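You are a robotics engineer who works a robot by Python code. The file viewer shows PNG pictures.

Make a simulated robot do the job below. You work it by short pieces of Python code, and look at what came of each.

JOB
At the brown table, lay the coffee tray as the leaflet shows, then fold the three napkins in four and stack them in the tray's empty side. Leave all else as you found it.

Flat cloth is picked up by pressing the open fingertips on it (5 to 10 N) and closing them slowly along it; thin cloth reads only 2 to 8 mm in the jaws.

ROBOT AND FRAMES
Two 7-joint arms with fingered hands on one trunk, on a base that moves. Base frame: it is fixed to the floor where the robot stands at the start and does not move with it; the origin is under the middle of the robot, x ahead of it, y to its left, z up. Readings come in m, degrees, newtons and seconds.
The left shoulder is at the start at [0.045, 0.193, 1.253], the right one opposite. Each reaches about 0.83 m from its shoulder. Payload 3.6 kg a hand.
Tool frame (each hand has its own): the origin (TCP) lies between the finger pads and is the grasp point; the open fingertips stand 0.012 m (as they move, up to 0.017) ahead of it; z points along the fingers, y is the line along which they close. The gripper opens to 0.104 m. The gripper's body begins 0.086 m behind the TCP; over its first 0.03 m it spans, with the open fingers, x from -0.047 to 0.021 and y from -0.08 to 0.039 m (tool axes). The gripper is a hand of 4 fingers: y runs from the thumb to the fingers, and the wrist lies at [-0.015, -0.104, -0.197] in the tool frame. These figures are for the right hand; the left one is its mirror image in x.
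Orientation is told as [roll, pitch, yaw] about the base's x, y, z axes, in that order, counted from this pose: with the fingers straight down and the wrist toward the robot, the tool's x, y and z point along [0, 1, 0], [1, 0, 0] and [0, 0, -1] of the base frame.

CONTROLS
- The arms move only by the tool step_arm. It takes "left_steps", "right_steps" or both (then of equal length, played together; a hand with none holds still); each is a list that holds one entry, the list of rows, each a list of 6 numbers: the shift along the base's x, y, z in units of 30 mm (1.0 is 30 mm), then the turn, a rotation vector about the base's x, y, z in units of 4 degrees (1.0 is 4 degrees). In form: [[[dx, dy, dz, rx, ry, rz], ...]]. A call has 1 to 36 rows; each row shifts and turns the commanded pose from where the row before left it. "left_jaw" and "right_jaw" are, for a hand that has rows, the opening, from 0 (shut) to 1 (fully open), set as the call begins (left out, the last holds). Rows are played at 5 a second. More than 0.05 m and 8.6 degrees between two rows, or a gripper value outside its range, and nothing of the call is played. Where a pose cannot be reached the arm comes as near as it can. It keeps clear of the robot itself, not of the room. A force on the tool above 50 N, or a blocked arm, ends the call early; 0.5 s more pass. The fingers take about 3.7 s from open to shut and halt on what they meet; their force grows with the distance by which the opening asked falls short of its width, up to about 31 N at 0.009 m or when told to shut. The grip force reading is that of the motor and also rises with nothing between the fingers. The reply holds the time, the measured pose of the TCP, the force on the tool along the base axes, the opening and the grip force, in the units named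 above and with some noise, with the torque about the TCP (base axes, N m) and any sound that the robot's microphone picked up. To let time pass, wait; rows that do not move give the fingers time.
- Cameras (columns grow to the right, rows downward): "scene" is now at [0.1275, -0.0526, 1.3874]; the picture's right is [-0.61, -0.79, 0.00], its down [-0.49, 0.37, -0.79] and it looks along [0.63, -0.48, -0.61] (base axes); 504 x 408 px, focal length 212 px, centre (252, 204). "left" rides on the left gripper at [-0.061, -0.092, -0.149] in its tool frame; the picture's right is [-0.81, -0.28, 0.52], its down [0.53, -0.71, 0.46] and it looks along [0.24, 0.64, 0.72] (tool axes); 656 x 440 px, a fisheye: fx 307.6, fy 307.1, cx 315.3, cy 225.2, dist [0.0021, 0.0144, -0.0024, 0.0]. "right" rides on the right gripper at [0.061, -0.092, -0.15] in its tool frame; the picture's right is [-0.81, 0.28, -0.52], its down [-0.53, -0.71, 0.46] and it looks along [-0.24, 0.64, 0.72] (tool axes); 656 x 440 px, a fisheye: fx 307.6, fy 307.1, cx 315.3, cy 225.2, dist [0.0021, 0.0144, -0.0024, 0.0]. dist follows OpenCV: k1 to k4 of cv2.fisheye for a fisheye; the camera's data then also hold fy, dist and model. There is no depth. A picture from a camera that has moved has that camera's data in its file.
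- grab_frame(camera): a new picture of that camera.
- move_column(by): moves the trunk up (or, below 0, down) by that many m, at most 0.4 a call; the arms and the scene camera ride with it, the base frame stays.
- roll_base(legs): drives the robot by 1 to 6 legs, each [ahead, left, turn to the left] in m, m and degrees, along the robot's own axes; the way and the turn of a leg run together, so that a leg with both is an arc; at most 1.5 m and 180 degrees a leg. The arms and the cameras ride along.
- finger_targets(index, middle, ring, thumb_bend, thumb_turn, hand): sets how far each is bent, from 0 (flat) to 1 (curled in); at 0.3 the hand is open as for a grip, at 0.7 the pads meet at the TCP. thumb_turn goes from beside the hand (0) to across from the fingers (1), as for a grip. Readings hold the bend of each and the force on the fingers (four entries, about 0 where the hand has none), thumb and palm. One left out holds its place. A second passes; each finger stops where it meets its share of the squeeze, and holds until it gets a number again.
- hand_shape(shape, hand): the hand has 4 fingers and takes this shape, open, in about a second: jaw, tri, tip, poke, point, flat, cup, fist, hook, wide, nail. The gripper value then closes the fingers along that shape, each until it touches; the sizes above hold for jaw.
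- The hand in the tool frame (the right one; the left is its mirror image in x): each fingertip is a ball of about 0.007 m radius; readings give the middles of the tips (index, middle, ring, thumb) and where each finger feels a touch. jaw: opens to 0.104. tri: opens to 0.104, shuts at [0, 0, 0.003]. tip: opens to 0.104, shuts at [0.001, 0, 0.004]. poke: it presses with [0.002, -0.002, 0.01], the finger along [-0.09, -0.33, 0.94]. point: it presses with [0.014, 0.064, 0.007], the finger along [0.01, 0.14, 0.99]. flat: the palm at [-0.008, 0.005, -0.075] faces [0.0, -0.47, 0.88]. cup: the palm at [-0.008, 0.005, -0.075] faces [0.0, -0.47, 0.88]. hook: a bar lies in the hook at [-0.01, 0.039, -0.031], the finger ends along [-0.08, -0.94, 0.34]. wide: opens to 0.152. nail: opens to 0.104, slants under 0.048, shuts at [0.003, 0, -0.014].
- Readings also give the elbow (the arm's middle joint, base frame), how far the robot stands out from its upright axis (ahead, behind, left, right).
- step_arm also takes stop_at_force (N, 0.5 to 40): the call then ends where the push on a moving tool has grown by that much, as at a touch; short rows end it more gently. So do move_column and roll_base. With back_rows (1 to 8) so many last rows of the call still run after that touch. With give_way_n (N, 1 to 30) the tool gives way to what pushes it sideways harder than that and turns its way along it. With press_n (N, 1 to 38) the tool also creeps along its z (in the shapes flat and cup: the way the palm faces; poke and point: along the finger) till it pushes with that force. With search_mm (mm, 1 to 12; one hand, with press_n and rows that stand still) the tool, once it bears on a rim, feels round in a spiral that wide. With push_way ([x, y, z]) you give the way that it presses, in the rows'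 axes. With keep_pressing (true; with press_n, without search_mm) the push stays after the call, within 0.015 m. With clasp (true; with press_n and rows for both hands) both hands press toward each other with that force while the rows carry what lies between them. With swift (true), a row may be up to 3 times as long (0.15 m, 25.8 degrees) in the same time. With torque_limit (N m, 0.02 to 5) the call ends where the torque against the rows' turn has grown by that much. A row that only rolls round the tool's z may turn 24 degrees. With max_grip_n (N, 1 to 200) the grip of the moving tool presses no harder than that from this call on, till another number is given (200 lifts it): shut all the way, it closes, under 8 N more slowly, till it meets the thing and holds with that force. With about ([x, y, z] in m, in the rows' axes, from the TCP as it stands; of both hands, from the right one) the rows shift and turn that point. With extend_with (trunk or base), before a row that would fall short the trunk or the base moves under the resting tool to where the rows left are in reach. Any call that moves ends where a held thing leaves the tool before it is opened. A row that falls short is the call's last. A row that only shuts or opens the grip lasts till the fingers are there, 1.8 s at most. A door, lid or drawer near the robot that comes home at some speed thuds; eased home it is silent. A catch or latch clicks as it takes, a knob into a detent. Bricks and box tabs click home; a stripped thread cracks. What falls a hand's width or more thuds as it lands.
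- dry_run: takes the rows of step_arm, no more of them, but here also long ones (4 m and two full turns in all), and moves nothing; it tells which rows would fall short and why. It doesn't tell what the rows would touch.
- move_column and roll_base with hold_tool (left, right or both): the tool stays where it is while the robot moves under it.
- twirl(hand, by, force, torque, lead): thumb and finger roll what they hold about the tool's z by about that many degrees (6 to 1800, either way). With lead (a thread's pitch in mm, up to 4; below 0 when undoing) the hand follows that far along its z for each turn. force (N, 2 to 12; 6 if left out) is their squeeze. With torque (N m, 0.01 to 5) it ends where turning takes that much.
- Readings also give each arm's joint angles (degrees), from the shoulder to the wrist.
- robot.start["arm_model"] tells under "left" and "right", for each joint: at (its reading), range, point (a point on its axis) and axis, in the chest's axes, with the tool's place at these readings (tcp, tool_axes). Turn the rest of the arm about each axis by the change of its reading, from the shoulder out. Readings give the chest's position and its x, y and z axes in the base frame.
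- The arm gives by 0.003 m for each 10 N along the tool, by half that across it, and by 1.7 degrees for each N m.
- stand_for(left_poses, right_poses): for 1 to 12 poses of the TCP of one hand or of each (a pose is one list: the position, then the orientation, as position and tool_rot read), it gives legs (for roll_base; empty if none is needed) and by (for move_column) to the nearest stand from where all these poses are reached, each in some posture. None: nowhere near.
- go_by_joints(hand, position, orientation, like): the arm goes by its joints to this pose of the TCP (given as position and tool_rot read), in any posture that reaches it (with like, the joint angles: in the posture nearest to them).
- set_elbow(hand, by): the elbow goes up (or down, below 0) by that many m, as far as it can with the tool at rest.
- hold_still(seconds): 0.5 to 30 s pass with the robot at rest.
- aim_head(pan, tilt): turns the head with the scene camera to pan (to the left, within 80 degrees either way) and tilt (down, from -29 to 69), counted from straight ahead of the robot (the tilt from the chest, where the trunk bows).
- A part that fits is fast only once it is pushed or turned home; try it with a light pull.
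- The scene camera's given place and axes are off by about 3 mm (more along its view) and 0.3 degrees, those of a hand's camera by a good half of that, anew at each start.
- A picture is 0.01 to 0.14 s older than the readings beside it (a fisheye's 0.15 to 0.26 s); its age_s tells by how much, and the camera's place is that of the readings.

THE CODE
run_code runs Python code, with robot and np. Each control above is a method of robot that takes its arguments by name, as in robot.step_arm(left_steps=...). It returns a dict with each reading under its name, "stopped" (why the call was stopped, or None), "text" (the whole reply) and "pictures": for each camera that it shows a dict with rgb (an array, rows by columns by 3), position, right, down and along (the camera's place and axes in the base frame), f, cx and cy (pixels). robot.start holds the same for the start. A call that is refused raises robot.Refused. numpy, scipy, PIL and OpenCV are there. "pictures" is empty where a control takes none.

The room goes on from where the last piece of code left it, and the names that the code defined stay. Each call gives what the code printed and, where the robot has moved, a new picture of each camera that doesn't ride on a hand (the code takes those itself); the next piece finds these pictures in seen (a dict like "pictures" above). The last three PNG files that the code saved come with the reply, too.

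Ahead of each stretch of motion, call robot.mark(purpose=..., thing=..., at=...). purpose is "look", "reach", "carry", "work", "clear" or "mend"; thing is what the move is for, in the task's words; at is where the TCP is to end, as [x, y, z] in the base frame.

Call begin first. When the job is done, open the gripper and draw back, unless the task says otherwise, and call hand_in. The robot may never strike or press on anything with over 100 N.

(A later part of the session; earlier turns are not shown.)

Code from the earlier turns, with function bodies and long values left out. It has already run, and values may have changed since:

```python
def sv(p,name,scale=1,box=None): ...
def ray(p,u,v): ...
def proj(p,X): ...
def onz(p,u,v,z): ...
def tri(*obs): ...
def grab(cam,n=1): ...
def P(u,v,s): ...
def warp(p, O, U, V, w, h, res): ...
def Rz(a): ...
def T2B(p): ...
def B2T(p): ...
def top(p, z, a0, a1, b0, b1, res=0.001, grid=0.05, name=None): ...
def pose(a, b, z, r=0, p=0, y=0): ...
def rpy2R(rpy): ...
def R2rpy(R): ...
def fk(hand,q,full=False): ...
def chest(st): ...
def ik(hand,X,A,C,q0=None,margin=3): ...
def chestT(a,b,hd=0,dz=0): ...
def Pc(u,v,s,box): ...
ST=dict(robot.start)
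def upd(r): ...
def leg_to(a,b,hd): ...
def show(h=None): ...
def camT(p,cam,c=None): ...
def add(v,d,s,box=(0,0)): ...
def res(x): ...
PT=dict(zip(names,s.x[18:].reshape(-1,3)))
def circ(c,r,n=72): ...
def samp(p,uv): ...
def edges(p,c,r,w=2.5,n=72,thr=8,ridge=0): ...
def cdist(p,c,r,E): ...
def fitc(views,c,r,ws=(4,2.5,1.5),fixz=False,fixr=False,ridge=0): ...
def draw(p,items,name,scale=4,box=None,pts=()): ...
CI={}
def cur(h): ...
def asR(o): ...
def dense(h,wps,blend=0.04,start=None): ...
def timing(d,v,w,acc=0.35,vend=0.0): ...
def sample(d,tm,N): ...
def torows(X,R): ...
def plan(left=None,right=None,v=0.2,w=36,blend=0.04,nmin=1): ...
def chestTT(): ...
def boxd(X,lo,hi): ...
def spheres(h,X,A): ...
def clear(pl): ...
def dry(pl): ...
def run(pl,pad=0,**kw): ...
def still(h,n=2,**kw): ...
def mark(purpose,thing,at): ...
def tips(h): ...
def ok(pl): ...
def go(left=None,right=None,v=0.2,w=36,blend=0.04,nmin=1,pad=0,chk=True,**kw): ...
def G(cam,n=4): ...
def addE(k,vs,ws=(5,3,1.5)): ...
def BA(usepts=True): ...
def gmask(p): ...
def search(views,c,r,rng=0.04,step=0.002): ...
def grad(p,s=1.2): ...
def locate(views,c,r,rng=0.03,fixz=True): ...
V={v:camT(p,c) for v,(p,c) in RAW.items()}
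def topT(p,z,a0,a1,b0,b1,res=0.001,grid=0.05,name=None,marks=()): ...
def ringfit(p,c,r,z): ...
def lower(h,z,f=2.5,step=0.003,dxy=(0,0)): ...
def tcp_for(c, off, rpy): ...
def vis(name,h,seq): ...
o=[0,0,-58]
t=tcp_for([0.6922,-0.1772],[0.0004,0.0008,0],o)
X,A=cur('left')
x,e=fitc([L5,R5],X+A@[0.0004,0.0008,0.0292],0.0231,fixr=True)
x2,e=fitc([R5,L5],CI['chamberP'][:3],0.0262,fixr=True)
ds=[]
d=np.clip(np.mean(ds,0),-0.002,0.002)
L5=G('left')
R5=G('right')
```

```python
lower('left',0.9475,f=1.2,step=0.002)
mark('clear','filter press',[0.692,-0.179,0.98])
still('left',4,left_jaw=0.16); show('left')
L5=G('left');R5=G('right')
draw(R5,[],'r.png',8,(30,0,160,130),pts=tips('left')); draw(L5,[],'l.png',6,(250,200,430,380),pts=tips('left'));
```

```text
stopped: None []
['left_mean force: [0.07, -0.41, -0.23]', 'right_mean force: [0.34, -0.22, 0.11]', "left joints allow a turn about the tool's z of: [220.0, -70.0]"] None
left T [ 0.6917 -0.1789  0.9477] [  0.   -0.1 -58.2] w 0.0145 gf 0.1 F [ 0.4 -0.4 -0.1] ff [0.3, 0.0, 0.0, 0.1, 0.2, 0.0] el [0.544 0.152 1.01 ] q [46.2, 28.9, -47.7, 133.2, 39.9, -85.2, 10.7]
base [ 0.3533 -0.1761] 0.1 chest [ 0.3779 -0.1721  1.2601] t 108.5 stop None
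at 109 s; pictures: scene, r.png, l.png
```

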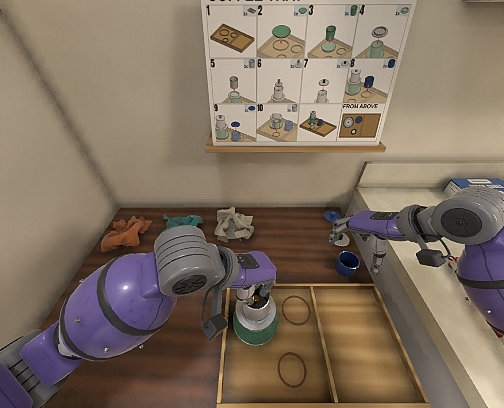

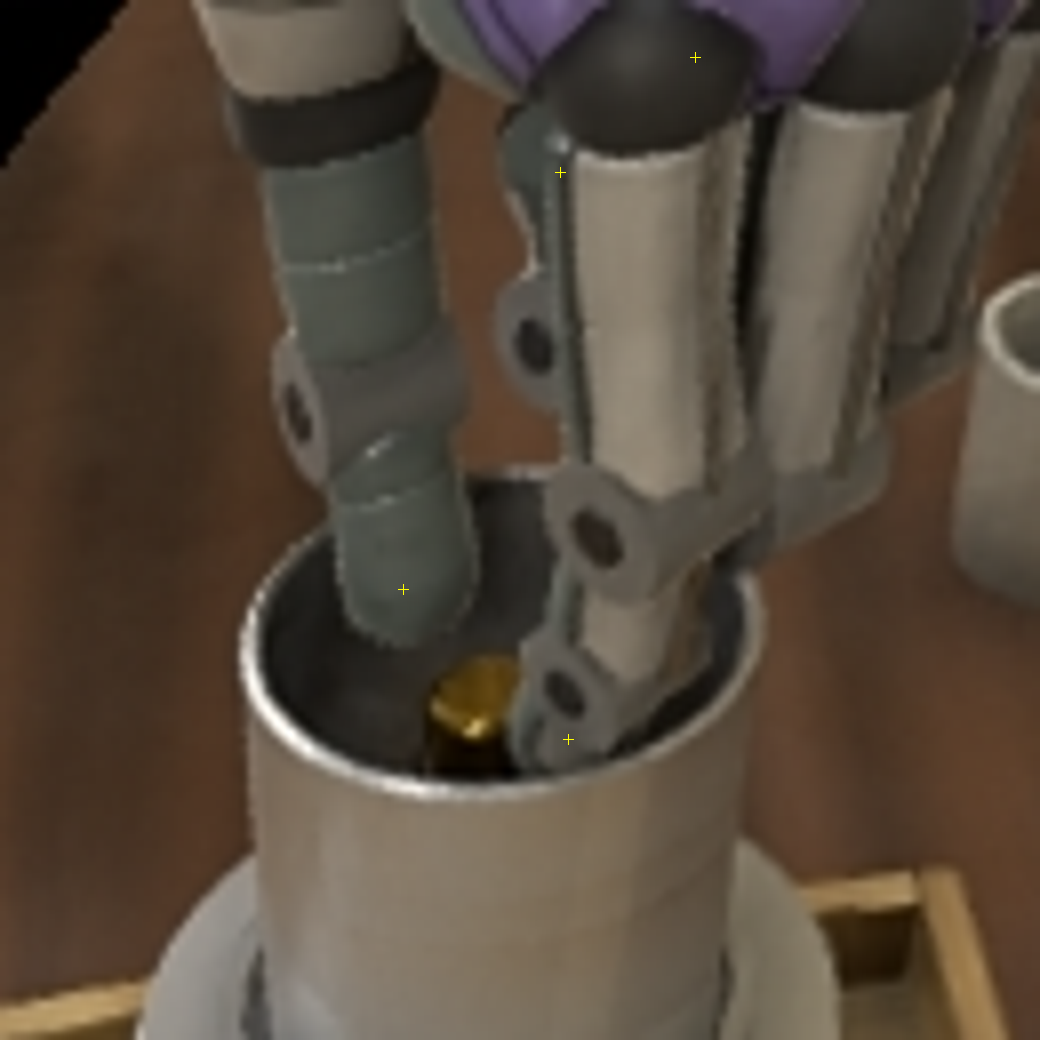

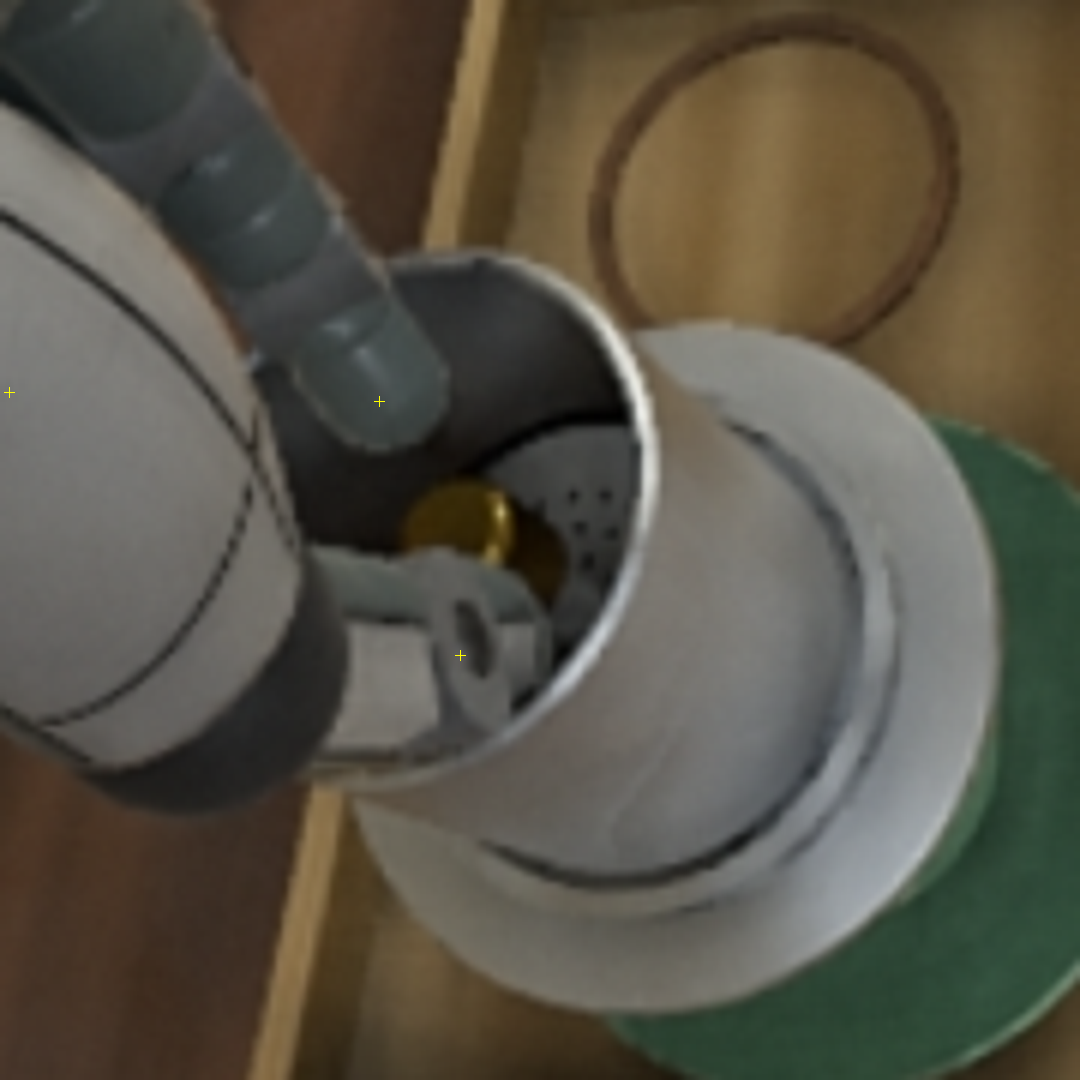

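```python
mark('clear','filter press',[0.78,0.04,0.975])
go(left=[([0.692,-0.179,0.99],None,0.02),([0.78,0.04,0.975],[0,0,-50])],v=0.18)
for o in ([0,0,10],[0,0,25],[0,0,40],[0,0,55]):
    vis(o,'right',[([0.9527,-0.468,0.86],[0,0,5]),([0.9527,-0.468,0.826],[0,0,5]),([0.94,-0.46,0.89],[0,0,5]),([0.78,-0.26,0.99],o),([0.692,-0.178,0.99],o),([0.692,-0.178,0.965],o)])
```

```text
left 11 rows; near: {}
hands apart 0.132
["left joints allow a turn about the tool's z of: [180.0, -80.0]"]
right 21 rows; near: {'counter': (0.042, 7)}
hands apart 0.144
[0, 0, 10] True
right 21 rows; near: {'counter': (0.042, 7)}
hands apart 0.134
[0, 0, 25] True
right 21 rows; near: {'counter': (0.042, 7)}
hands apart 0.126
[0, 0, 40] True
right 22 rows; near: {'counter': (0.044, 7)}
hands apart 0.12
[0, 0, 55] True
at 111 s; pictures: scene
```

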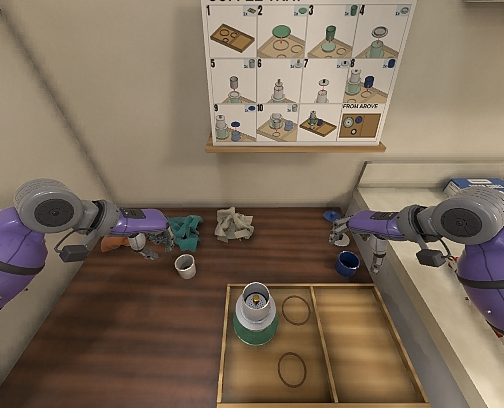

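```python
mark('reach','filter lid',[0.9527,-0.468,0.826])
upd(robot.hand_shape(shape='tip',hand='right'))
go(right=[([0.93,-0.46,0.91],[0,0,0]),([0.9527,-0.468,0.856],[0,0,-5])],v=0.16,pad=2,right_jaw=0.35)
show('right'); print(ST['right_fingertips'])
L5=G('left');R5=G('right');S5=G('scene')
x,e=fitc([R5],CI['lid'][:3],0.0322,fixr=True,fixz=True); print('lid',x,e)
x2,e=fitc([L5,S5],[0.692,-0.178,0.949],0.0262,fixr=True); print('chamber',x2,e); CI['chamberP']=x2
draw(R5,[x,CI['blid']],'r.png',2,pts=tips('right')); draw(L5,[x,x2],'l.png',4,(330,0,600,220));
```

```text
right 10 rows; near: {'counter': (0.036, 10)}
hands apart 0.33
['left_mean force: [-0.27, -0.21, -0.26]', 'right_mean force: [0.32, -0.33, 0.15]', "right joints allow a turn about the tool's z of: [90.0, -70.0]"]
right T [ 0.9525 -0.4677  0.8557] [ 0.   0.1 -4.8] w 0.036 gf 0.1 F [ 0.4 -0.1  0.4] ff [0.1, 0.1, 0.0, 0.0, 0.1, 0.1] el [ 0.561 -0.498  1.023] q [48.9, 26.7, -15.7, 77.2, 23.0, -65.0, 13.8]
base [ 0.3533 -0.1761] 0.1 chest [ 0.3779 -0.1721  1.2601] t 114.7 stop None
[[0.0003, 0.0252, 0.0035], [-0.0084, -0.0036, -0.0472], [-0.025, -0.0078, -0.0541], [-0.0001, -0.0261, 0.0026]]
lid [ 0.9532 -0.4678  0.8104  0.0322] 0.1953668371607803
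chamber [ 0.6919 -0.178   0.9484  0.0262] 0.3113457578924327
at 115 s; pictures: scene, r.png, l.png
```

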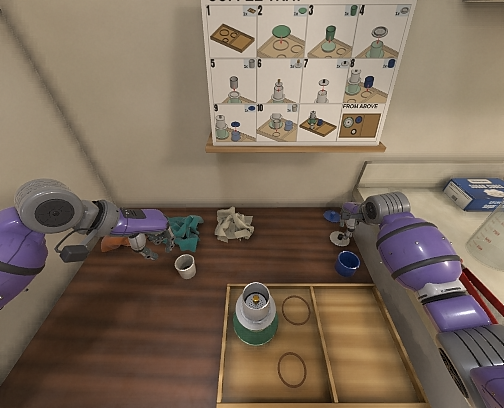

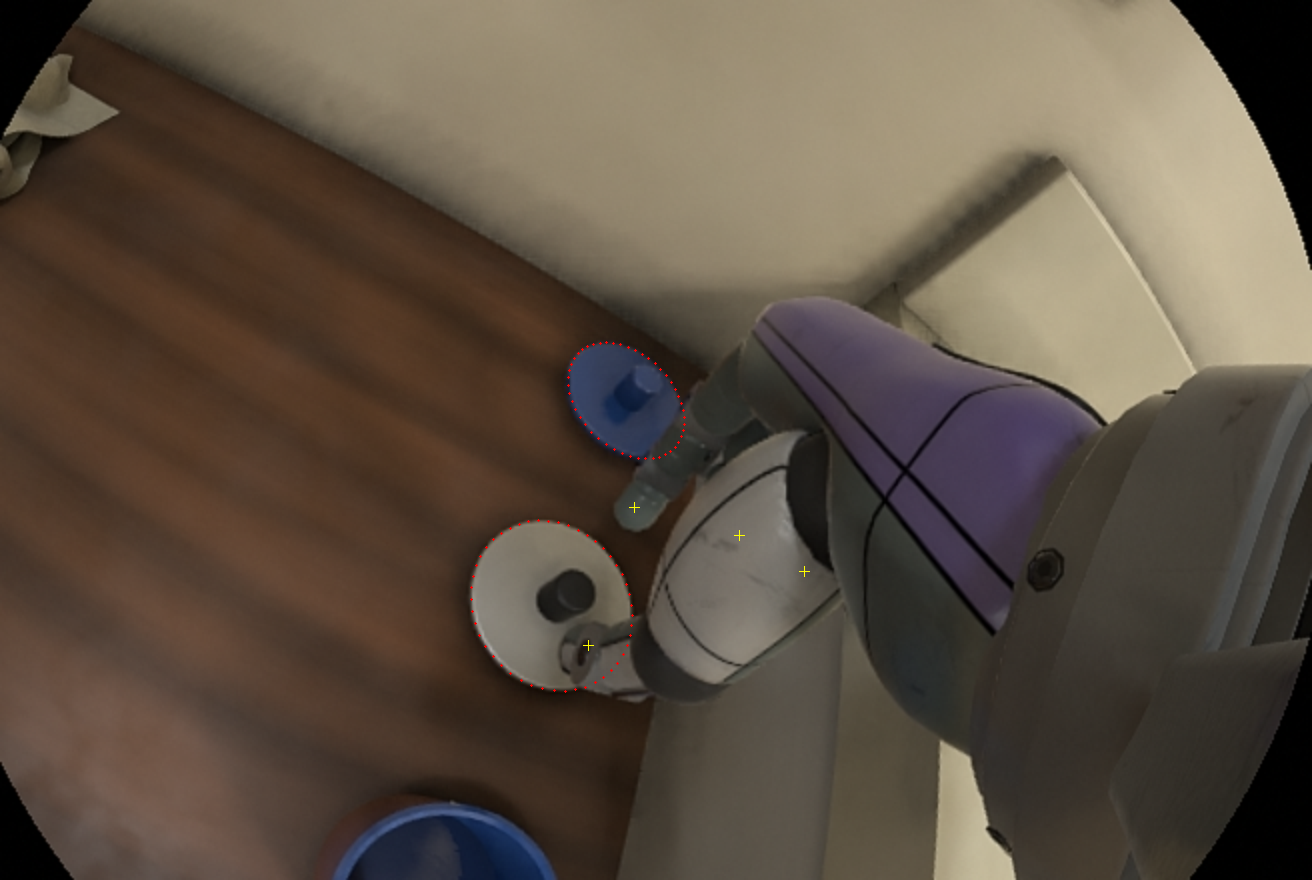

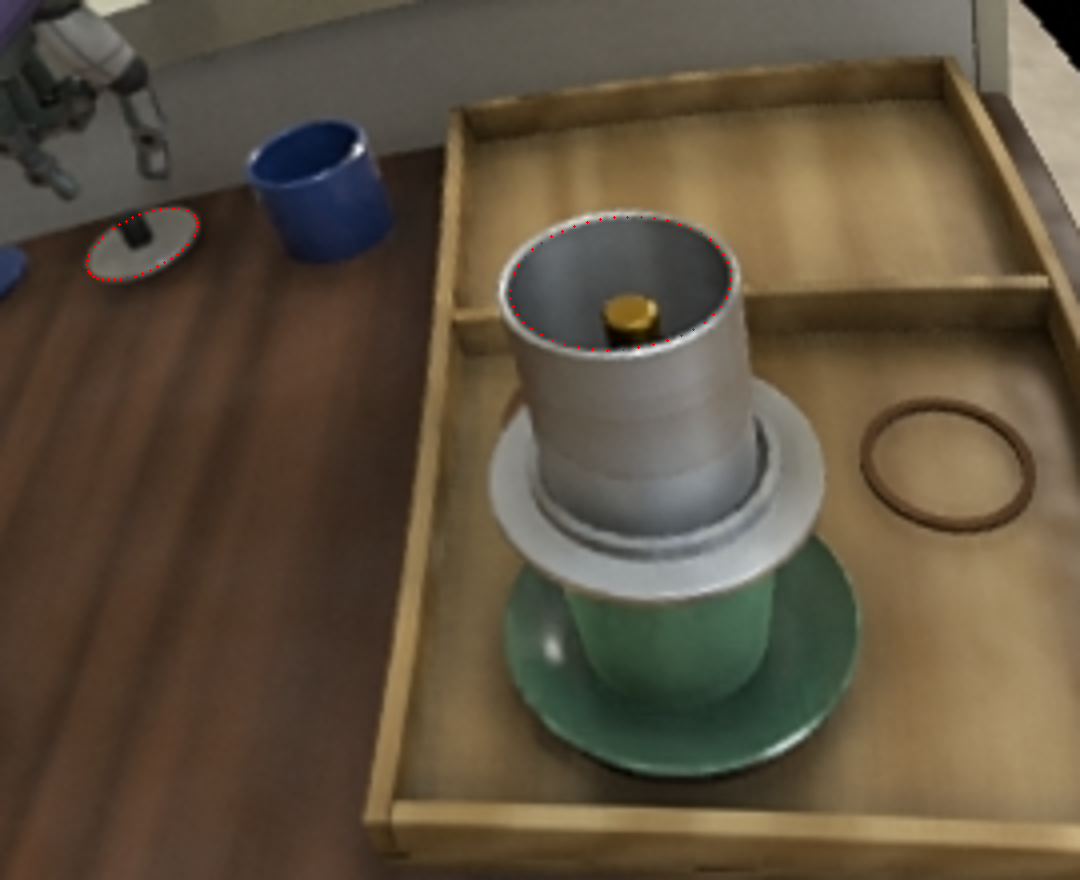

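```python
go(right=[([0.9532,-0.4678,0.8262],[0,0,-5])],v=0.07,right_jaw=0.27)
still('right',5,right_jaw=0.0,max_grip_n=7); show('right')
R5=G('right'); X,A=cur('right'); x,e=fitc([R5],CI['lid'][:3],0.0322,fixr=True,fixz=True); off=A.T@(x[:3]-X); print(x,e,off)
assert ST['right_width']>0.006 and ST['right_finger_force']>4
o=[0,0,25]; t=tcp_for([0.692,-0.178],[off[0],off[1],0],o)
mark('carry','filter lid',[*t,0.967])
go(right=[([0.95,-0.465,0.88],[0,0,-3],0.03),([0.80,-0.28,0.985],[0,0,20]),([*t,0.995],o,0.012),([*t,0.982],o)],v=0.16,pad=2)
show('right')
L5=G('left');R5=G('right')
X,A=cur('right'); x,e=fitc([L5,R5],X+A@off,0.0322,fixr=True); print('lid',x,e,A.T@(x[:3]-X))
draw(R5,[x,CI['chamberP']],'r.png',5,(180,190,400,410)); draw(L5,[x,CI['chamberP']],'l.png',7,(420,0,570,170));
```

```text
right 3 rows; near: {'counter': (0.035, 2)}
hands apart 0.351
["right joints allow a turn about the tool's z of: [90.0, -60.0]"]
['left_mean force: [-0.26, -0.16, -0.3]', 'right_mean force: [0.32, -0.3, 0.1]', 'right_touch: [[0.001, 0.0083, 0.0034], -, -, [0.0, -0.0082, 0.003]]', "right joints allow a turn about the tool's z of: [90.0, -60.0]"] None
right T [ 0.9532 -0.4682  0.8262] [ 0.1  0.1 -5.3] w 0.0139 gf 6.9 F [ 0.4 -0.2  0. ] ff [5.9, 0.0, 0.1, 0.0, 6.1, 0.0] el [ 0.559 -0.491  1.018] q [48.1, 25.3, -16.2, 72.5, 21.8, -60.1, 13.4]
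base [ 0.3533 -0.1761] 0.1 chest [ 0.378  -0.1721  1.2601] t 118.1 stop None
[ 0.9516 -0.4676  0.8104  0.0322] 0.20045177665158193 [ 0.0004 -0.0017  0.0158]
right 18 rows; near: {'counter': (0.034, 0)}
hands apart 0.133
['left_mean force: [-0.26, -0.17, -0.25]', 'right_mean force: [0.3, -0.23, -0.32]', 'right_touch: [[0.0007, 0.0079, 0.0045], -, -, [0.0005, -0.008, 0.0028]]', "right joints allow a turn about the tool's z of: [10.0, -250.0]"]
right T [ 0.6936 -0.1772  0.9816] [ 0.   0.2 25. ] w 0.0142 gf 6.8 F [ 0.3 -0.2 -0.1] ff [6.3, 0.1, 0.0, 0.0, 6.3, 0.0] el [ 0.528 -0.426  0.976] q [40.6, 14.9, -44.3, 140.7, 12.5, -110.0, 31.2]
base [ 0.3533 -0.1761] 0.1 chest [ 0.378  -0.1721  1.2601] t 122.2 stop None
lid [ 0.6917 -0.177   0.9664  0.0322] 0.34335955661521245 [ 0.001  -0.0016  0.0152]
at 122 s; pictures: scene, r.png, l.png
```

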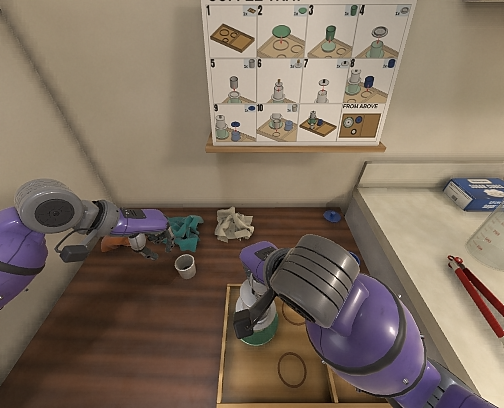

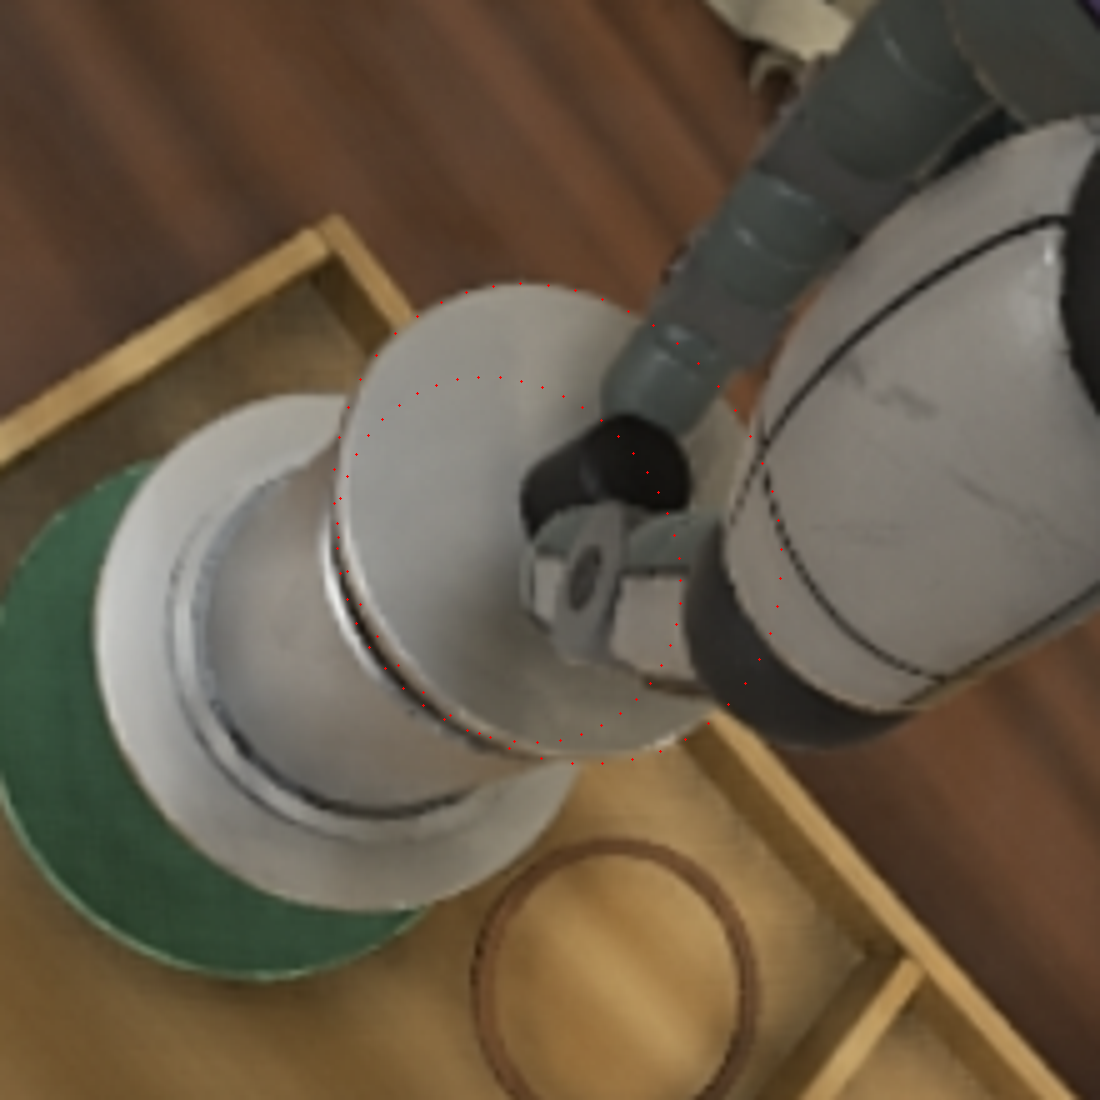

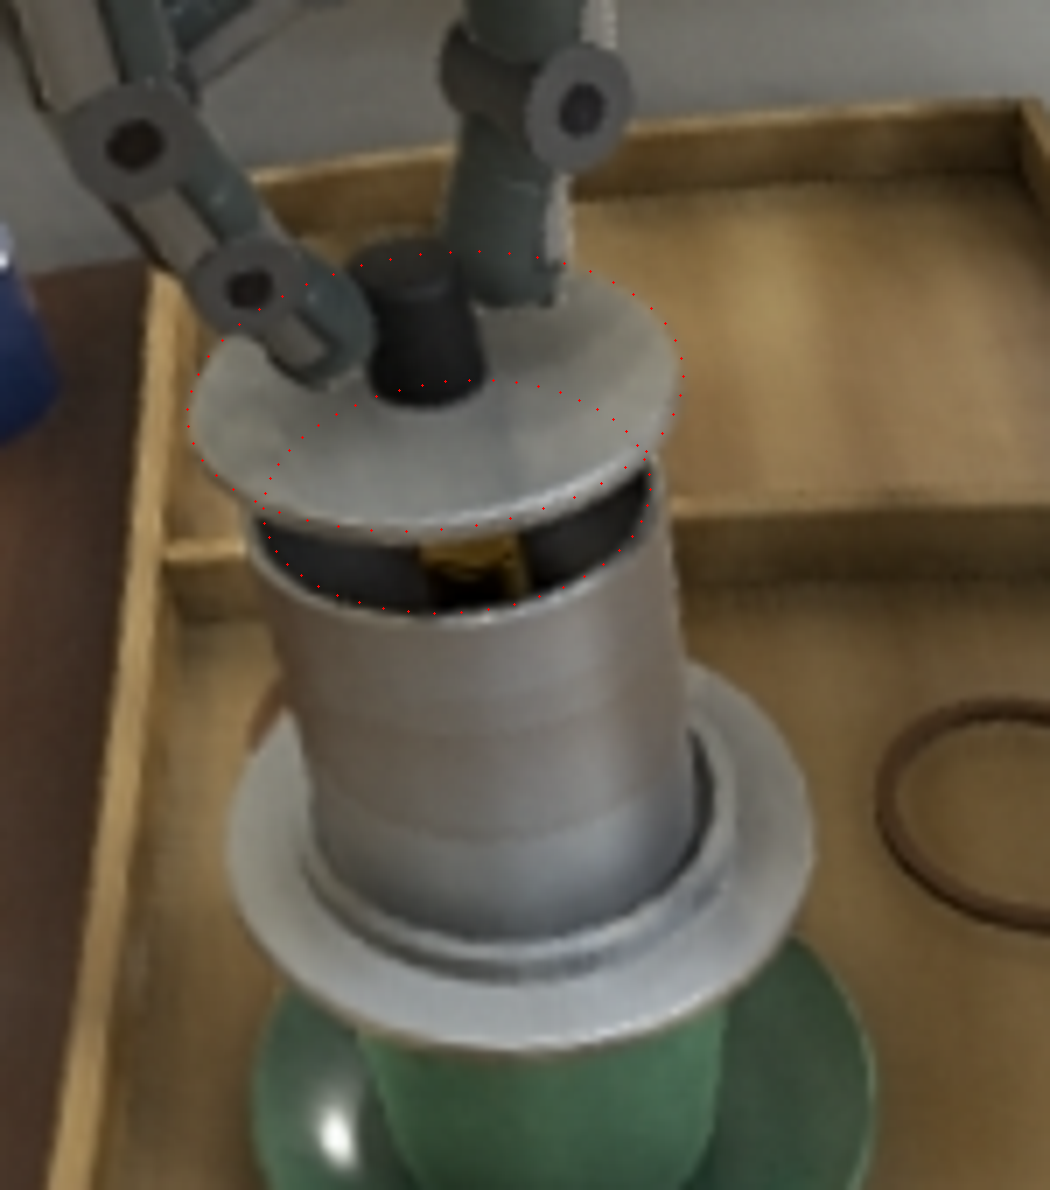

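```python
lower('right',0.961,f=2,step=0.002,dxy=(0.0002,-0.001)); show('right')
L5=G('left');R5=G('right')
X,A=cur('right'); x,e=fitc([L5,R5],X+A@off,0.0322,fixr=True); print('lid',x,e,A.T@(x[:3]-X))
draw(L5,[x],'l.png',7,(420,0,570,170));
```

```text
stopped: stopped in row 11 (right hand): the force on the tool changed by as much as was asked; the commanded pose now lies on the row's line, as far along as the tool got []
right T [ 0.6943 -0.1782  0.9656] [-0.2 -0.3 25. ] w 0.0142 gf 7.5 F [ 0.4 -0.1  0.8] ff [6.5, 0.0, 0.0, 0.0, 6.7, 0.1] el [ 0.515 -0.435  0.972] q [38.2, 16.8, -45.3, 139.9, 10.7, -105.9, 31.0]
base [ 0.3533 -0.1761] 0.1 chest [ 0.3778 -0.1721  1.2601] t 124.9 stop stopped in row 11 (right hand): the force on the tool changed by as much as was asked; the commanded pose now lies on the row's line, as far along as the tool got
lid [ 0.6929 -0.1784  0.9503  0.0322] 0.2927775109656196 [ 0.0005 -0.0014  0.0153]
at 125 s; pictures: scene, l.png
```

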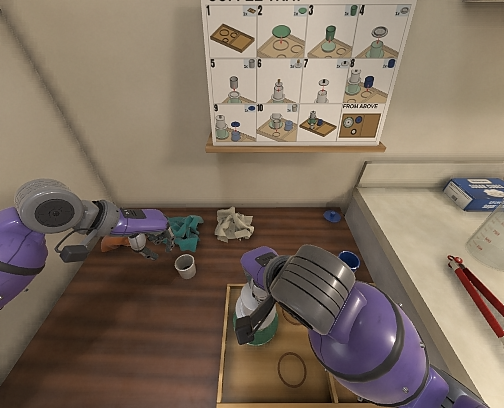

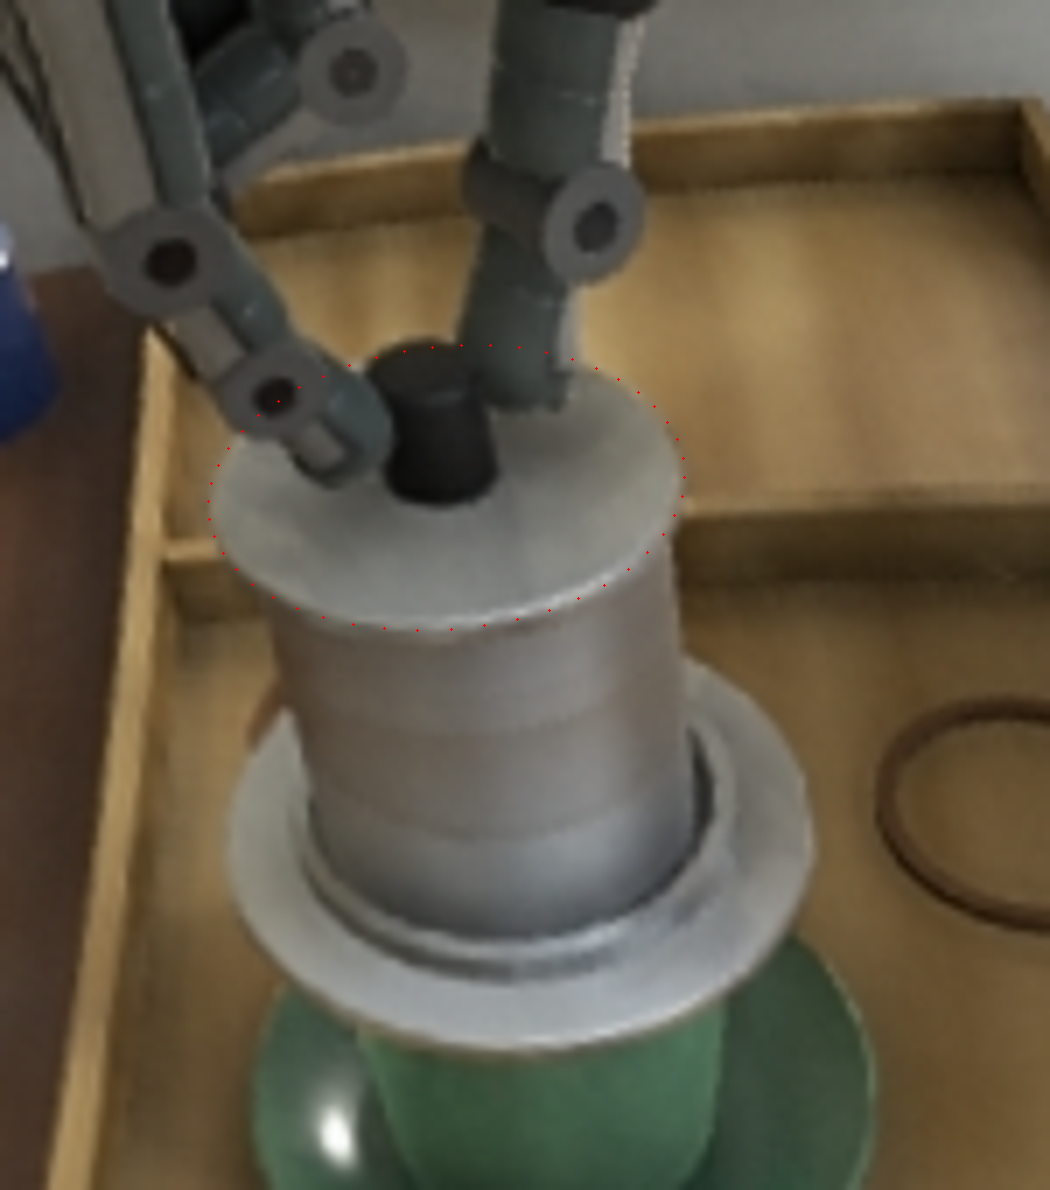

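```python
mark('clear','filter lid',[0.695,-0.18,0.99])
still('right',3,right_jaw=0.33)
mark('reach','blue bowl',[0.8424,-0.4506,0.838])
go(right=[([0.696,-0.18,0.992],None,0.012),([0.77,-0.30,0.985],[0,0,15]),([0.8424,-0.4506,0.885],[0,0,0])],v=0.18,right_jaw=0.6)
upd(robot.hand_shape(shape='tri',hand='right'))
show('right')
L5=G('left');R5=G('right');S5=G('scene')
x,e=fitc([R5],PT['bowl']+[0,0,0.001],0.0272,fixr=True,fixz=True); print('bowl',x,e)
x,e=fitc([R5,L5,V['L1'],V['R1']],x[:3],0.0272); print('bowl',x,e); CI['bowl']=x
draw(R5,[x,CI['blid']],'r.png',2,pts=tips('right')); draw(L5,[x],'l.png',4,(330,0,600,220));
```

```text
['left_mean force: [-0.23, -0.13, -0.3]', 'right_mean force: [0.38, -0.08, 0.43]', "right joints allow a turn about the tool's z of: [30.0, -250.0]"] None
right 13 rows; near: {}
hands apart 0.133
["right joints allow a turn about the tool's z of: [200.0, -190.0]"]
right T [ 0.8414 -0.4506  0.8852] [0.  0.3 0.4] w 0.0957 gf 0.0 F [ 0.4 -0.   0.2] ff [0.1, 0.0, 0.2, 0.1, 0.0, 0.0] el [ 0.469 -0.54   1.004] q [29.1, 34.9, -8.8, 109.3, 27.1, -75.4, 18.0]
base [ 0.3533 -0.1761] 0.1 chest [ 0.3779 -0.1721  1.2601] t 130.5 stop None
bowl [ 0.8425 -0.451   0.8505  0.0272] 0.3120361180875435
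bowl [ 0.8419 -0.4501  0.8517  0.0268] 0.27327289697206614
at 131 s; pictures: scene, r.png, l.png
```

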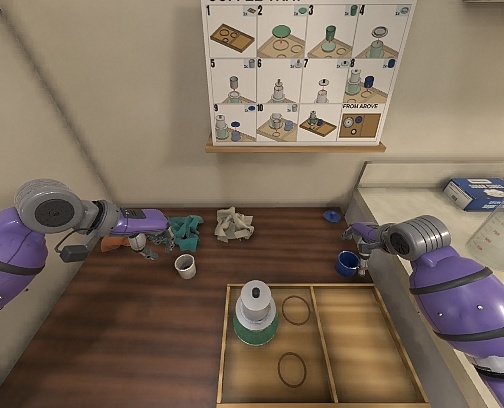

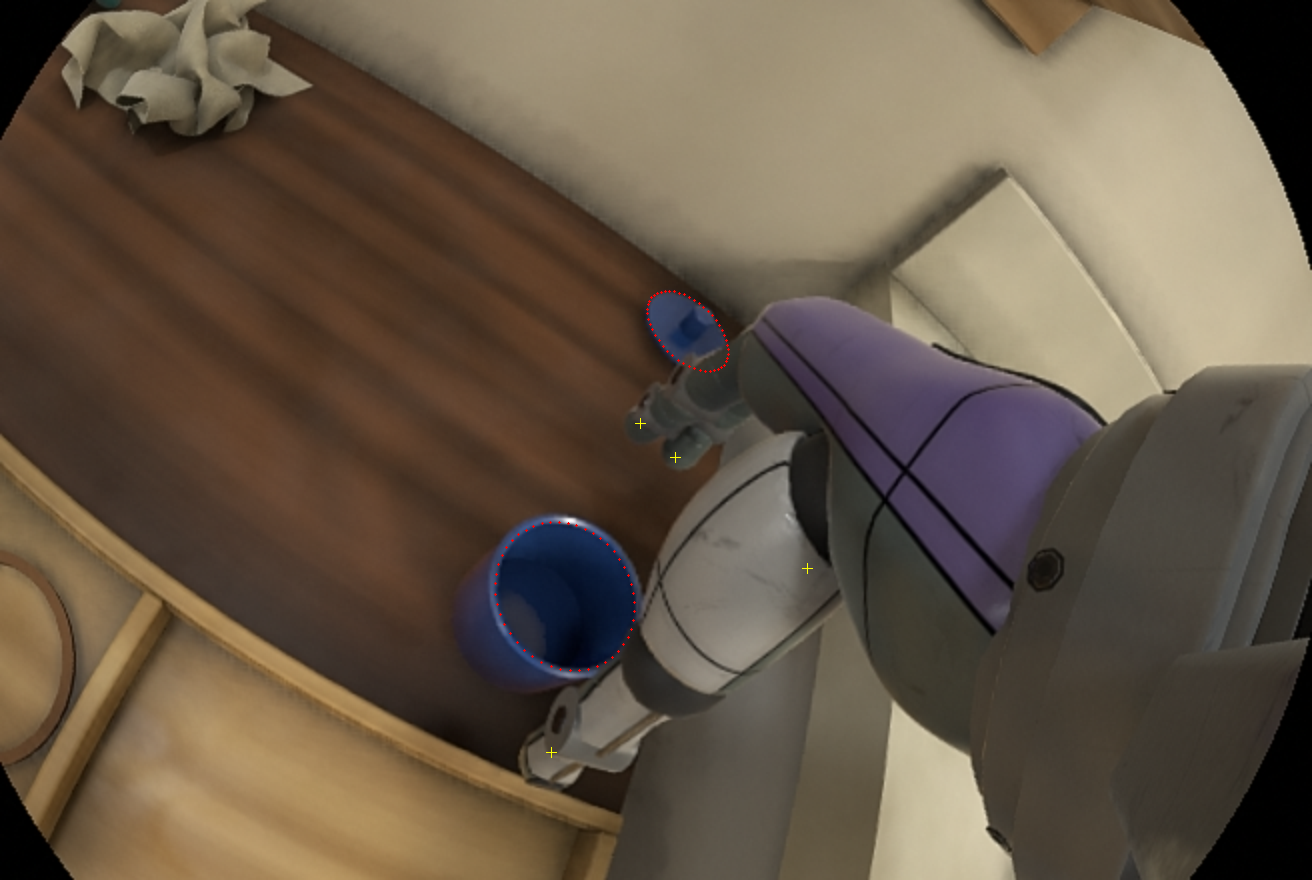

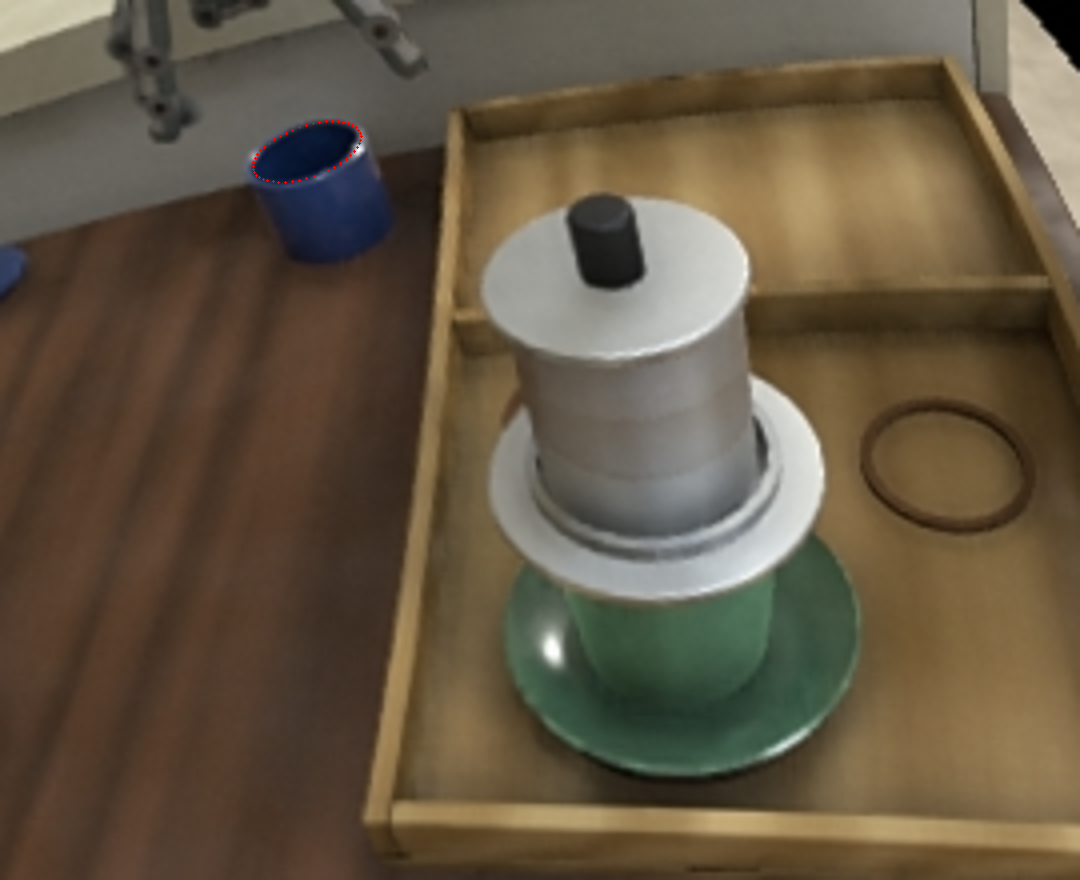

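```python
go(right=[([0.8424,-0.4505,0.841],[0,0,0])],v=0.08,right_jaw=0.74)
still('right',5,right_jaw=0.35,max_grip_n=8); show('right')
R5=G('right'); X,A=cur('right'); x,e=fitc([R5],CI['bowl'][:3],0.027,fixr=True,fixz=True); off=A.T@(x[:3]-X); print(x,e,off)
assert ST['right_width']>0.045 and ST['right_finger_force']>4
o=[0,0,25]; t=tcp_for(CI['ring2'],[0,-0.0016,0],o)
mark('carry','blue bowl',[*t,0.849])
go(right=[([0.84,-0.448,0.895],[0,0,0],0.025),([*t,0.90],o,0.025),([*t,0.864],o)],v=0.15,pad=2)
show('right')
L5=G('left');R5=G('right')
X,A=cur('right'); x,e=fitc([R5],X+A@[0,-0.0016,-0.0105],0.027,fixr=True,fixz=True); print('bowl',x,e,A.T@(x[:3]-X))
draw(R5,[x,CI['ring2']],'r.png',2); draw(L5,[x,CI['ring2']],'l.png',7,(420,0,570,170));
```

```text
right 4 rows; near: {}
hands apart 0.344
["right joints allow a turn about the tool's z of: [190.0, -180.0]"]
['left_mean force: [-0.07, -0.09, -0.12]', 'right_mean force: [0.31, -0.25, 0.2]', 'right_touch: [[0.0078, 0.0275, 0.0036], [-0.0079, 0.0285, 0.0044], -, [-0.0006, -0.0299, 0.0028]]', "right joints allow a turn about the tool's z of: [190.0, -180.0]"] None
right T [ 0.8431 -0.4509  0.841 ] [ 0.  -0.1 -0.1] w 0.0528 gf 8.2 F [ 0.5 -0.4  0.2] ff [3.9, 4.0, 0.0, 0.0, 7.8, 0.0] el [ 0.459 -0.53   0.995] q [26.6, 32.8, -10.2, 103.8, 24.0, -67.8, 17.2]
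base [ 0.3533 -0.1761] 0.1 chest [ 0.3779 -0.1721  1.2601] t 136.4 stop None
[ 0.8428 -0.4491  0.8517  0.027 ] 0.4061631153001771 [ 0.0018 -0.0003 -0.0107]
right 12 rows; near: {}
hands apart 0.237
['left_mean force: [-0.08, -0.13, -0.14]', 'right_mean force: [0.21, -0.15, -0.84]', 'right_touch: [[0.0075, 0.0281, 0.0042], [-0.0081, 0.028, 0.0034], -, [-0.0015, -0.0304, 0.0033]]', "right joints allow a turn about the tool's z of: [70.0, -240.0]"]
right T [ 0.7179 -0.2829  0.8637] [ 0.1  0.  24.7] w 0.0528 gf 8.6 F [ 0.2 -0.1 -0.7] ff [3.9, 3.8, 0.0, 0.0, 7.5, 0.0] el [ 0.413 -0.513  0.978] q [17.1, 30.8, -25.8, 130.8, 18.4, -76.1, 16.1]
base [ 0.3533 -0.1761] 0.1 chest [ 0.378  -0.1721  1.2601] t 139.3 stop None
bowl [ 0.7155 -0.284   0.8742  0.027 ] 0.3491854723089858 [-0.     -0.0027 -0.0105]
at 139 s; pictures: scene, r.png, l.png
```

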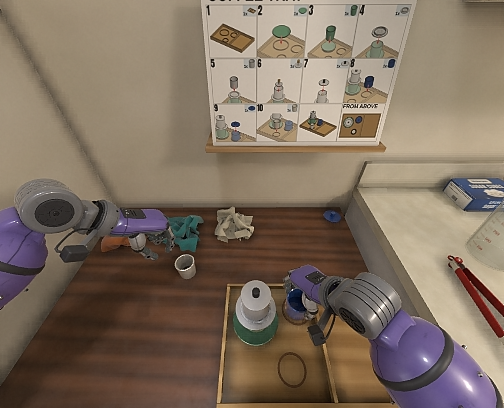

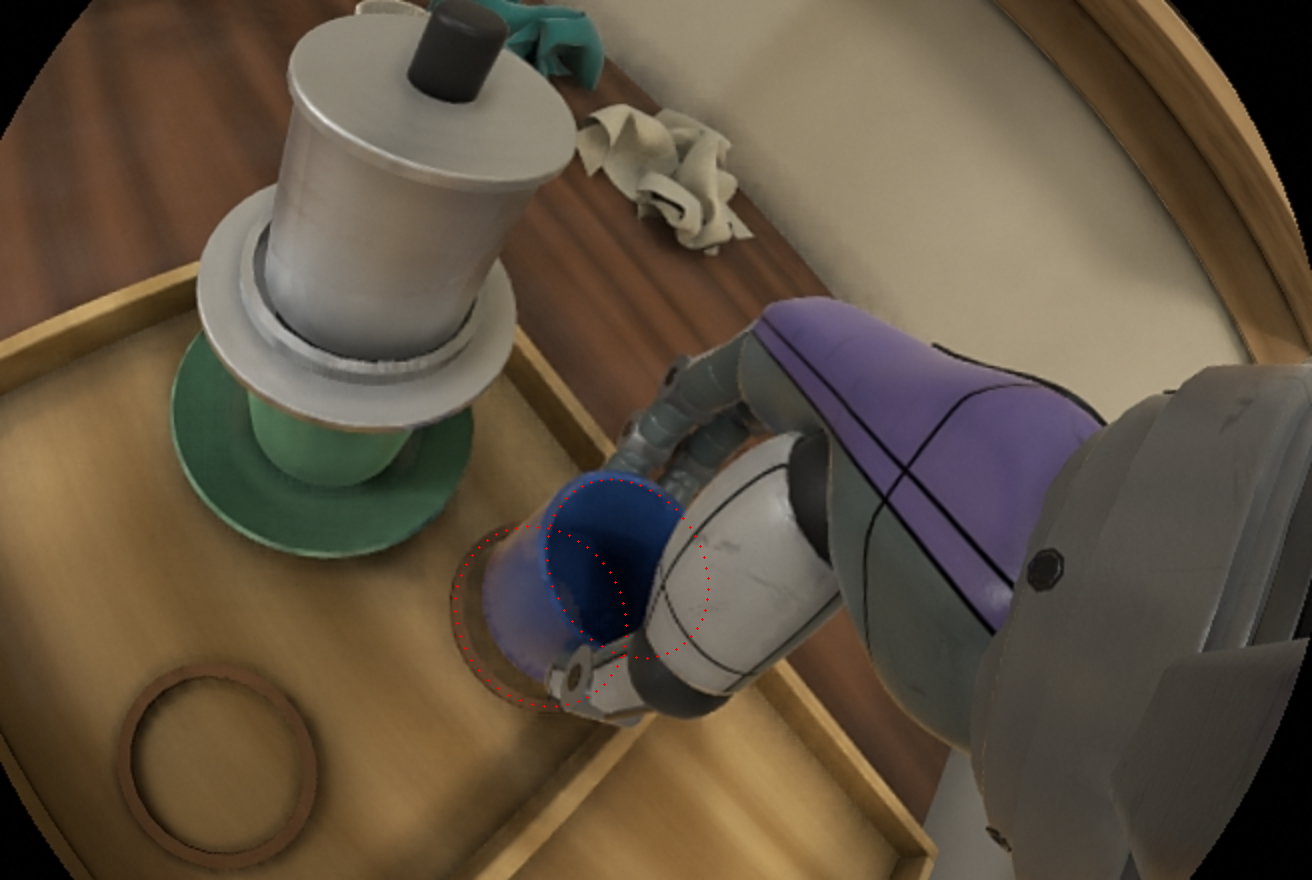

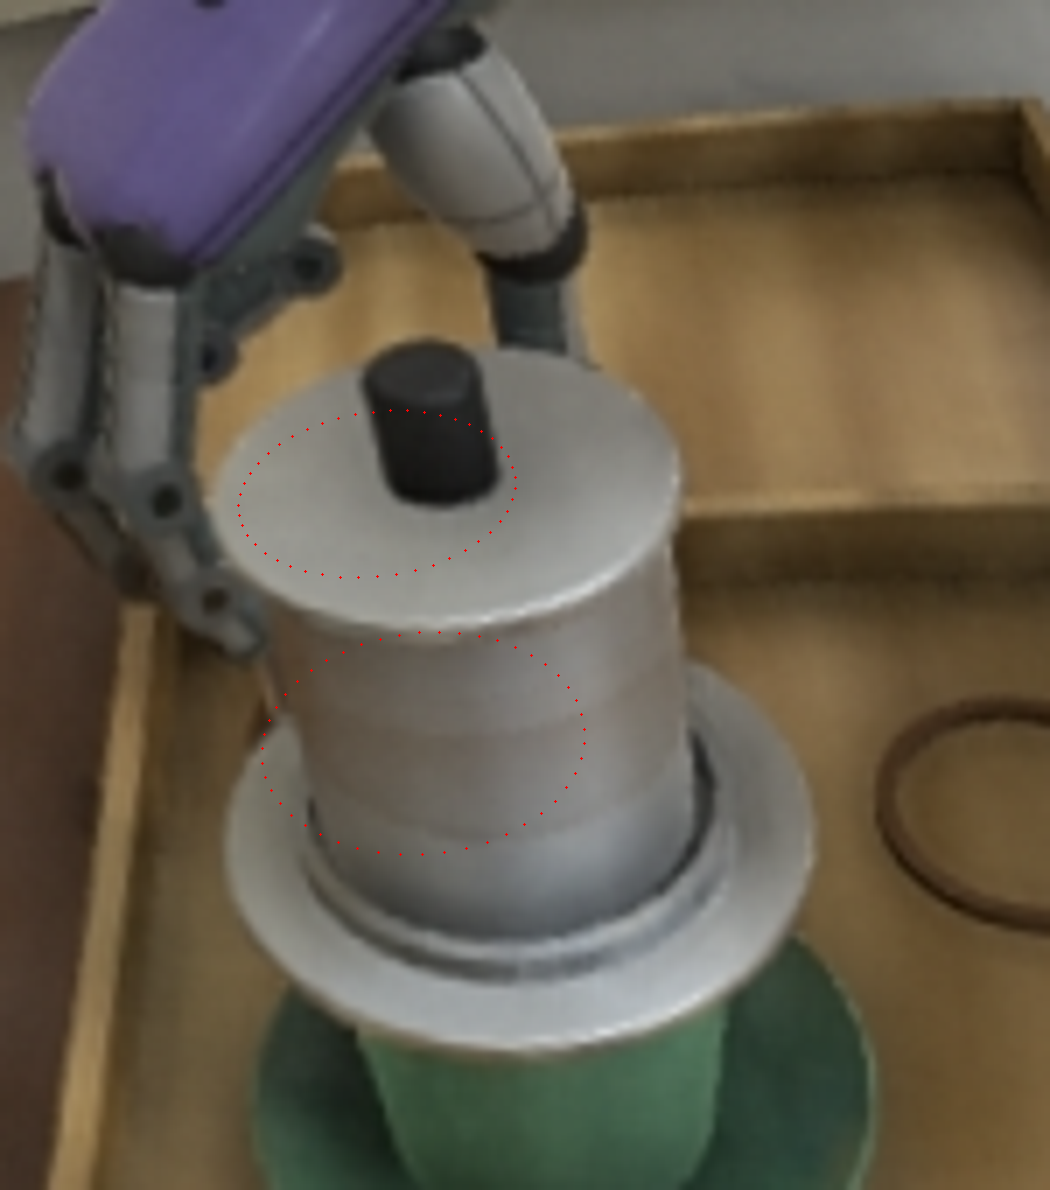

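```python
lower('right',0.843,f=2.5,step=0.002,dxy=(0.0008,0)); show('right')
R5=G('right')
X,A=cur('right'); x,e=fitc([R5],X+A@[0,-0.0016,-0.0105],0.027,fixr=True,fixz=True); print('bowl',x,e,A.T@(x[:3]-X))
draw(R5,[x,CI['ring2']],'r.png',5,(180,190,400,410));
```

```text
stopped: stopped in row 10 (right hand): the force on the tool changed by as much as was asked; the commanded pose now lies on the row's line, as far along as the tool got []
right T [ 0.7186 -0.2832  0.849 ] [ 0.1  0.  24.7] w 0.0528 gf 8.2 F [ 0.4 -0.2  0.8] ff [4.3, 4.5, 0.0, 0.0, 7.7, 0.0] el [ 0.407 -0.512  0.978] q [16.0, 30.6, -26.2, 128.6, 17.6, -73.1, 15.5]
base [ 0.3533 -0.1761] 0.1 chest [ 0.3778 -0.1721  1.2601] t 141.8 stop stopped in row 10 (right hand): the force on the tool changed by as much as was asked; the commanded pose now lies on the row's line, as far along as the tool got
bowl [ 0.716  -0.2845  0.8595  0.027 ] 0.2941848515091777 [-0.     -0.0029 -0.0105]
at 142 s; pictures: scene, r.png
```

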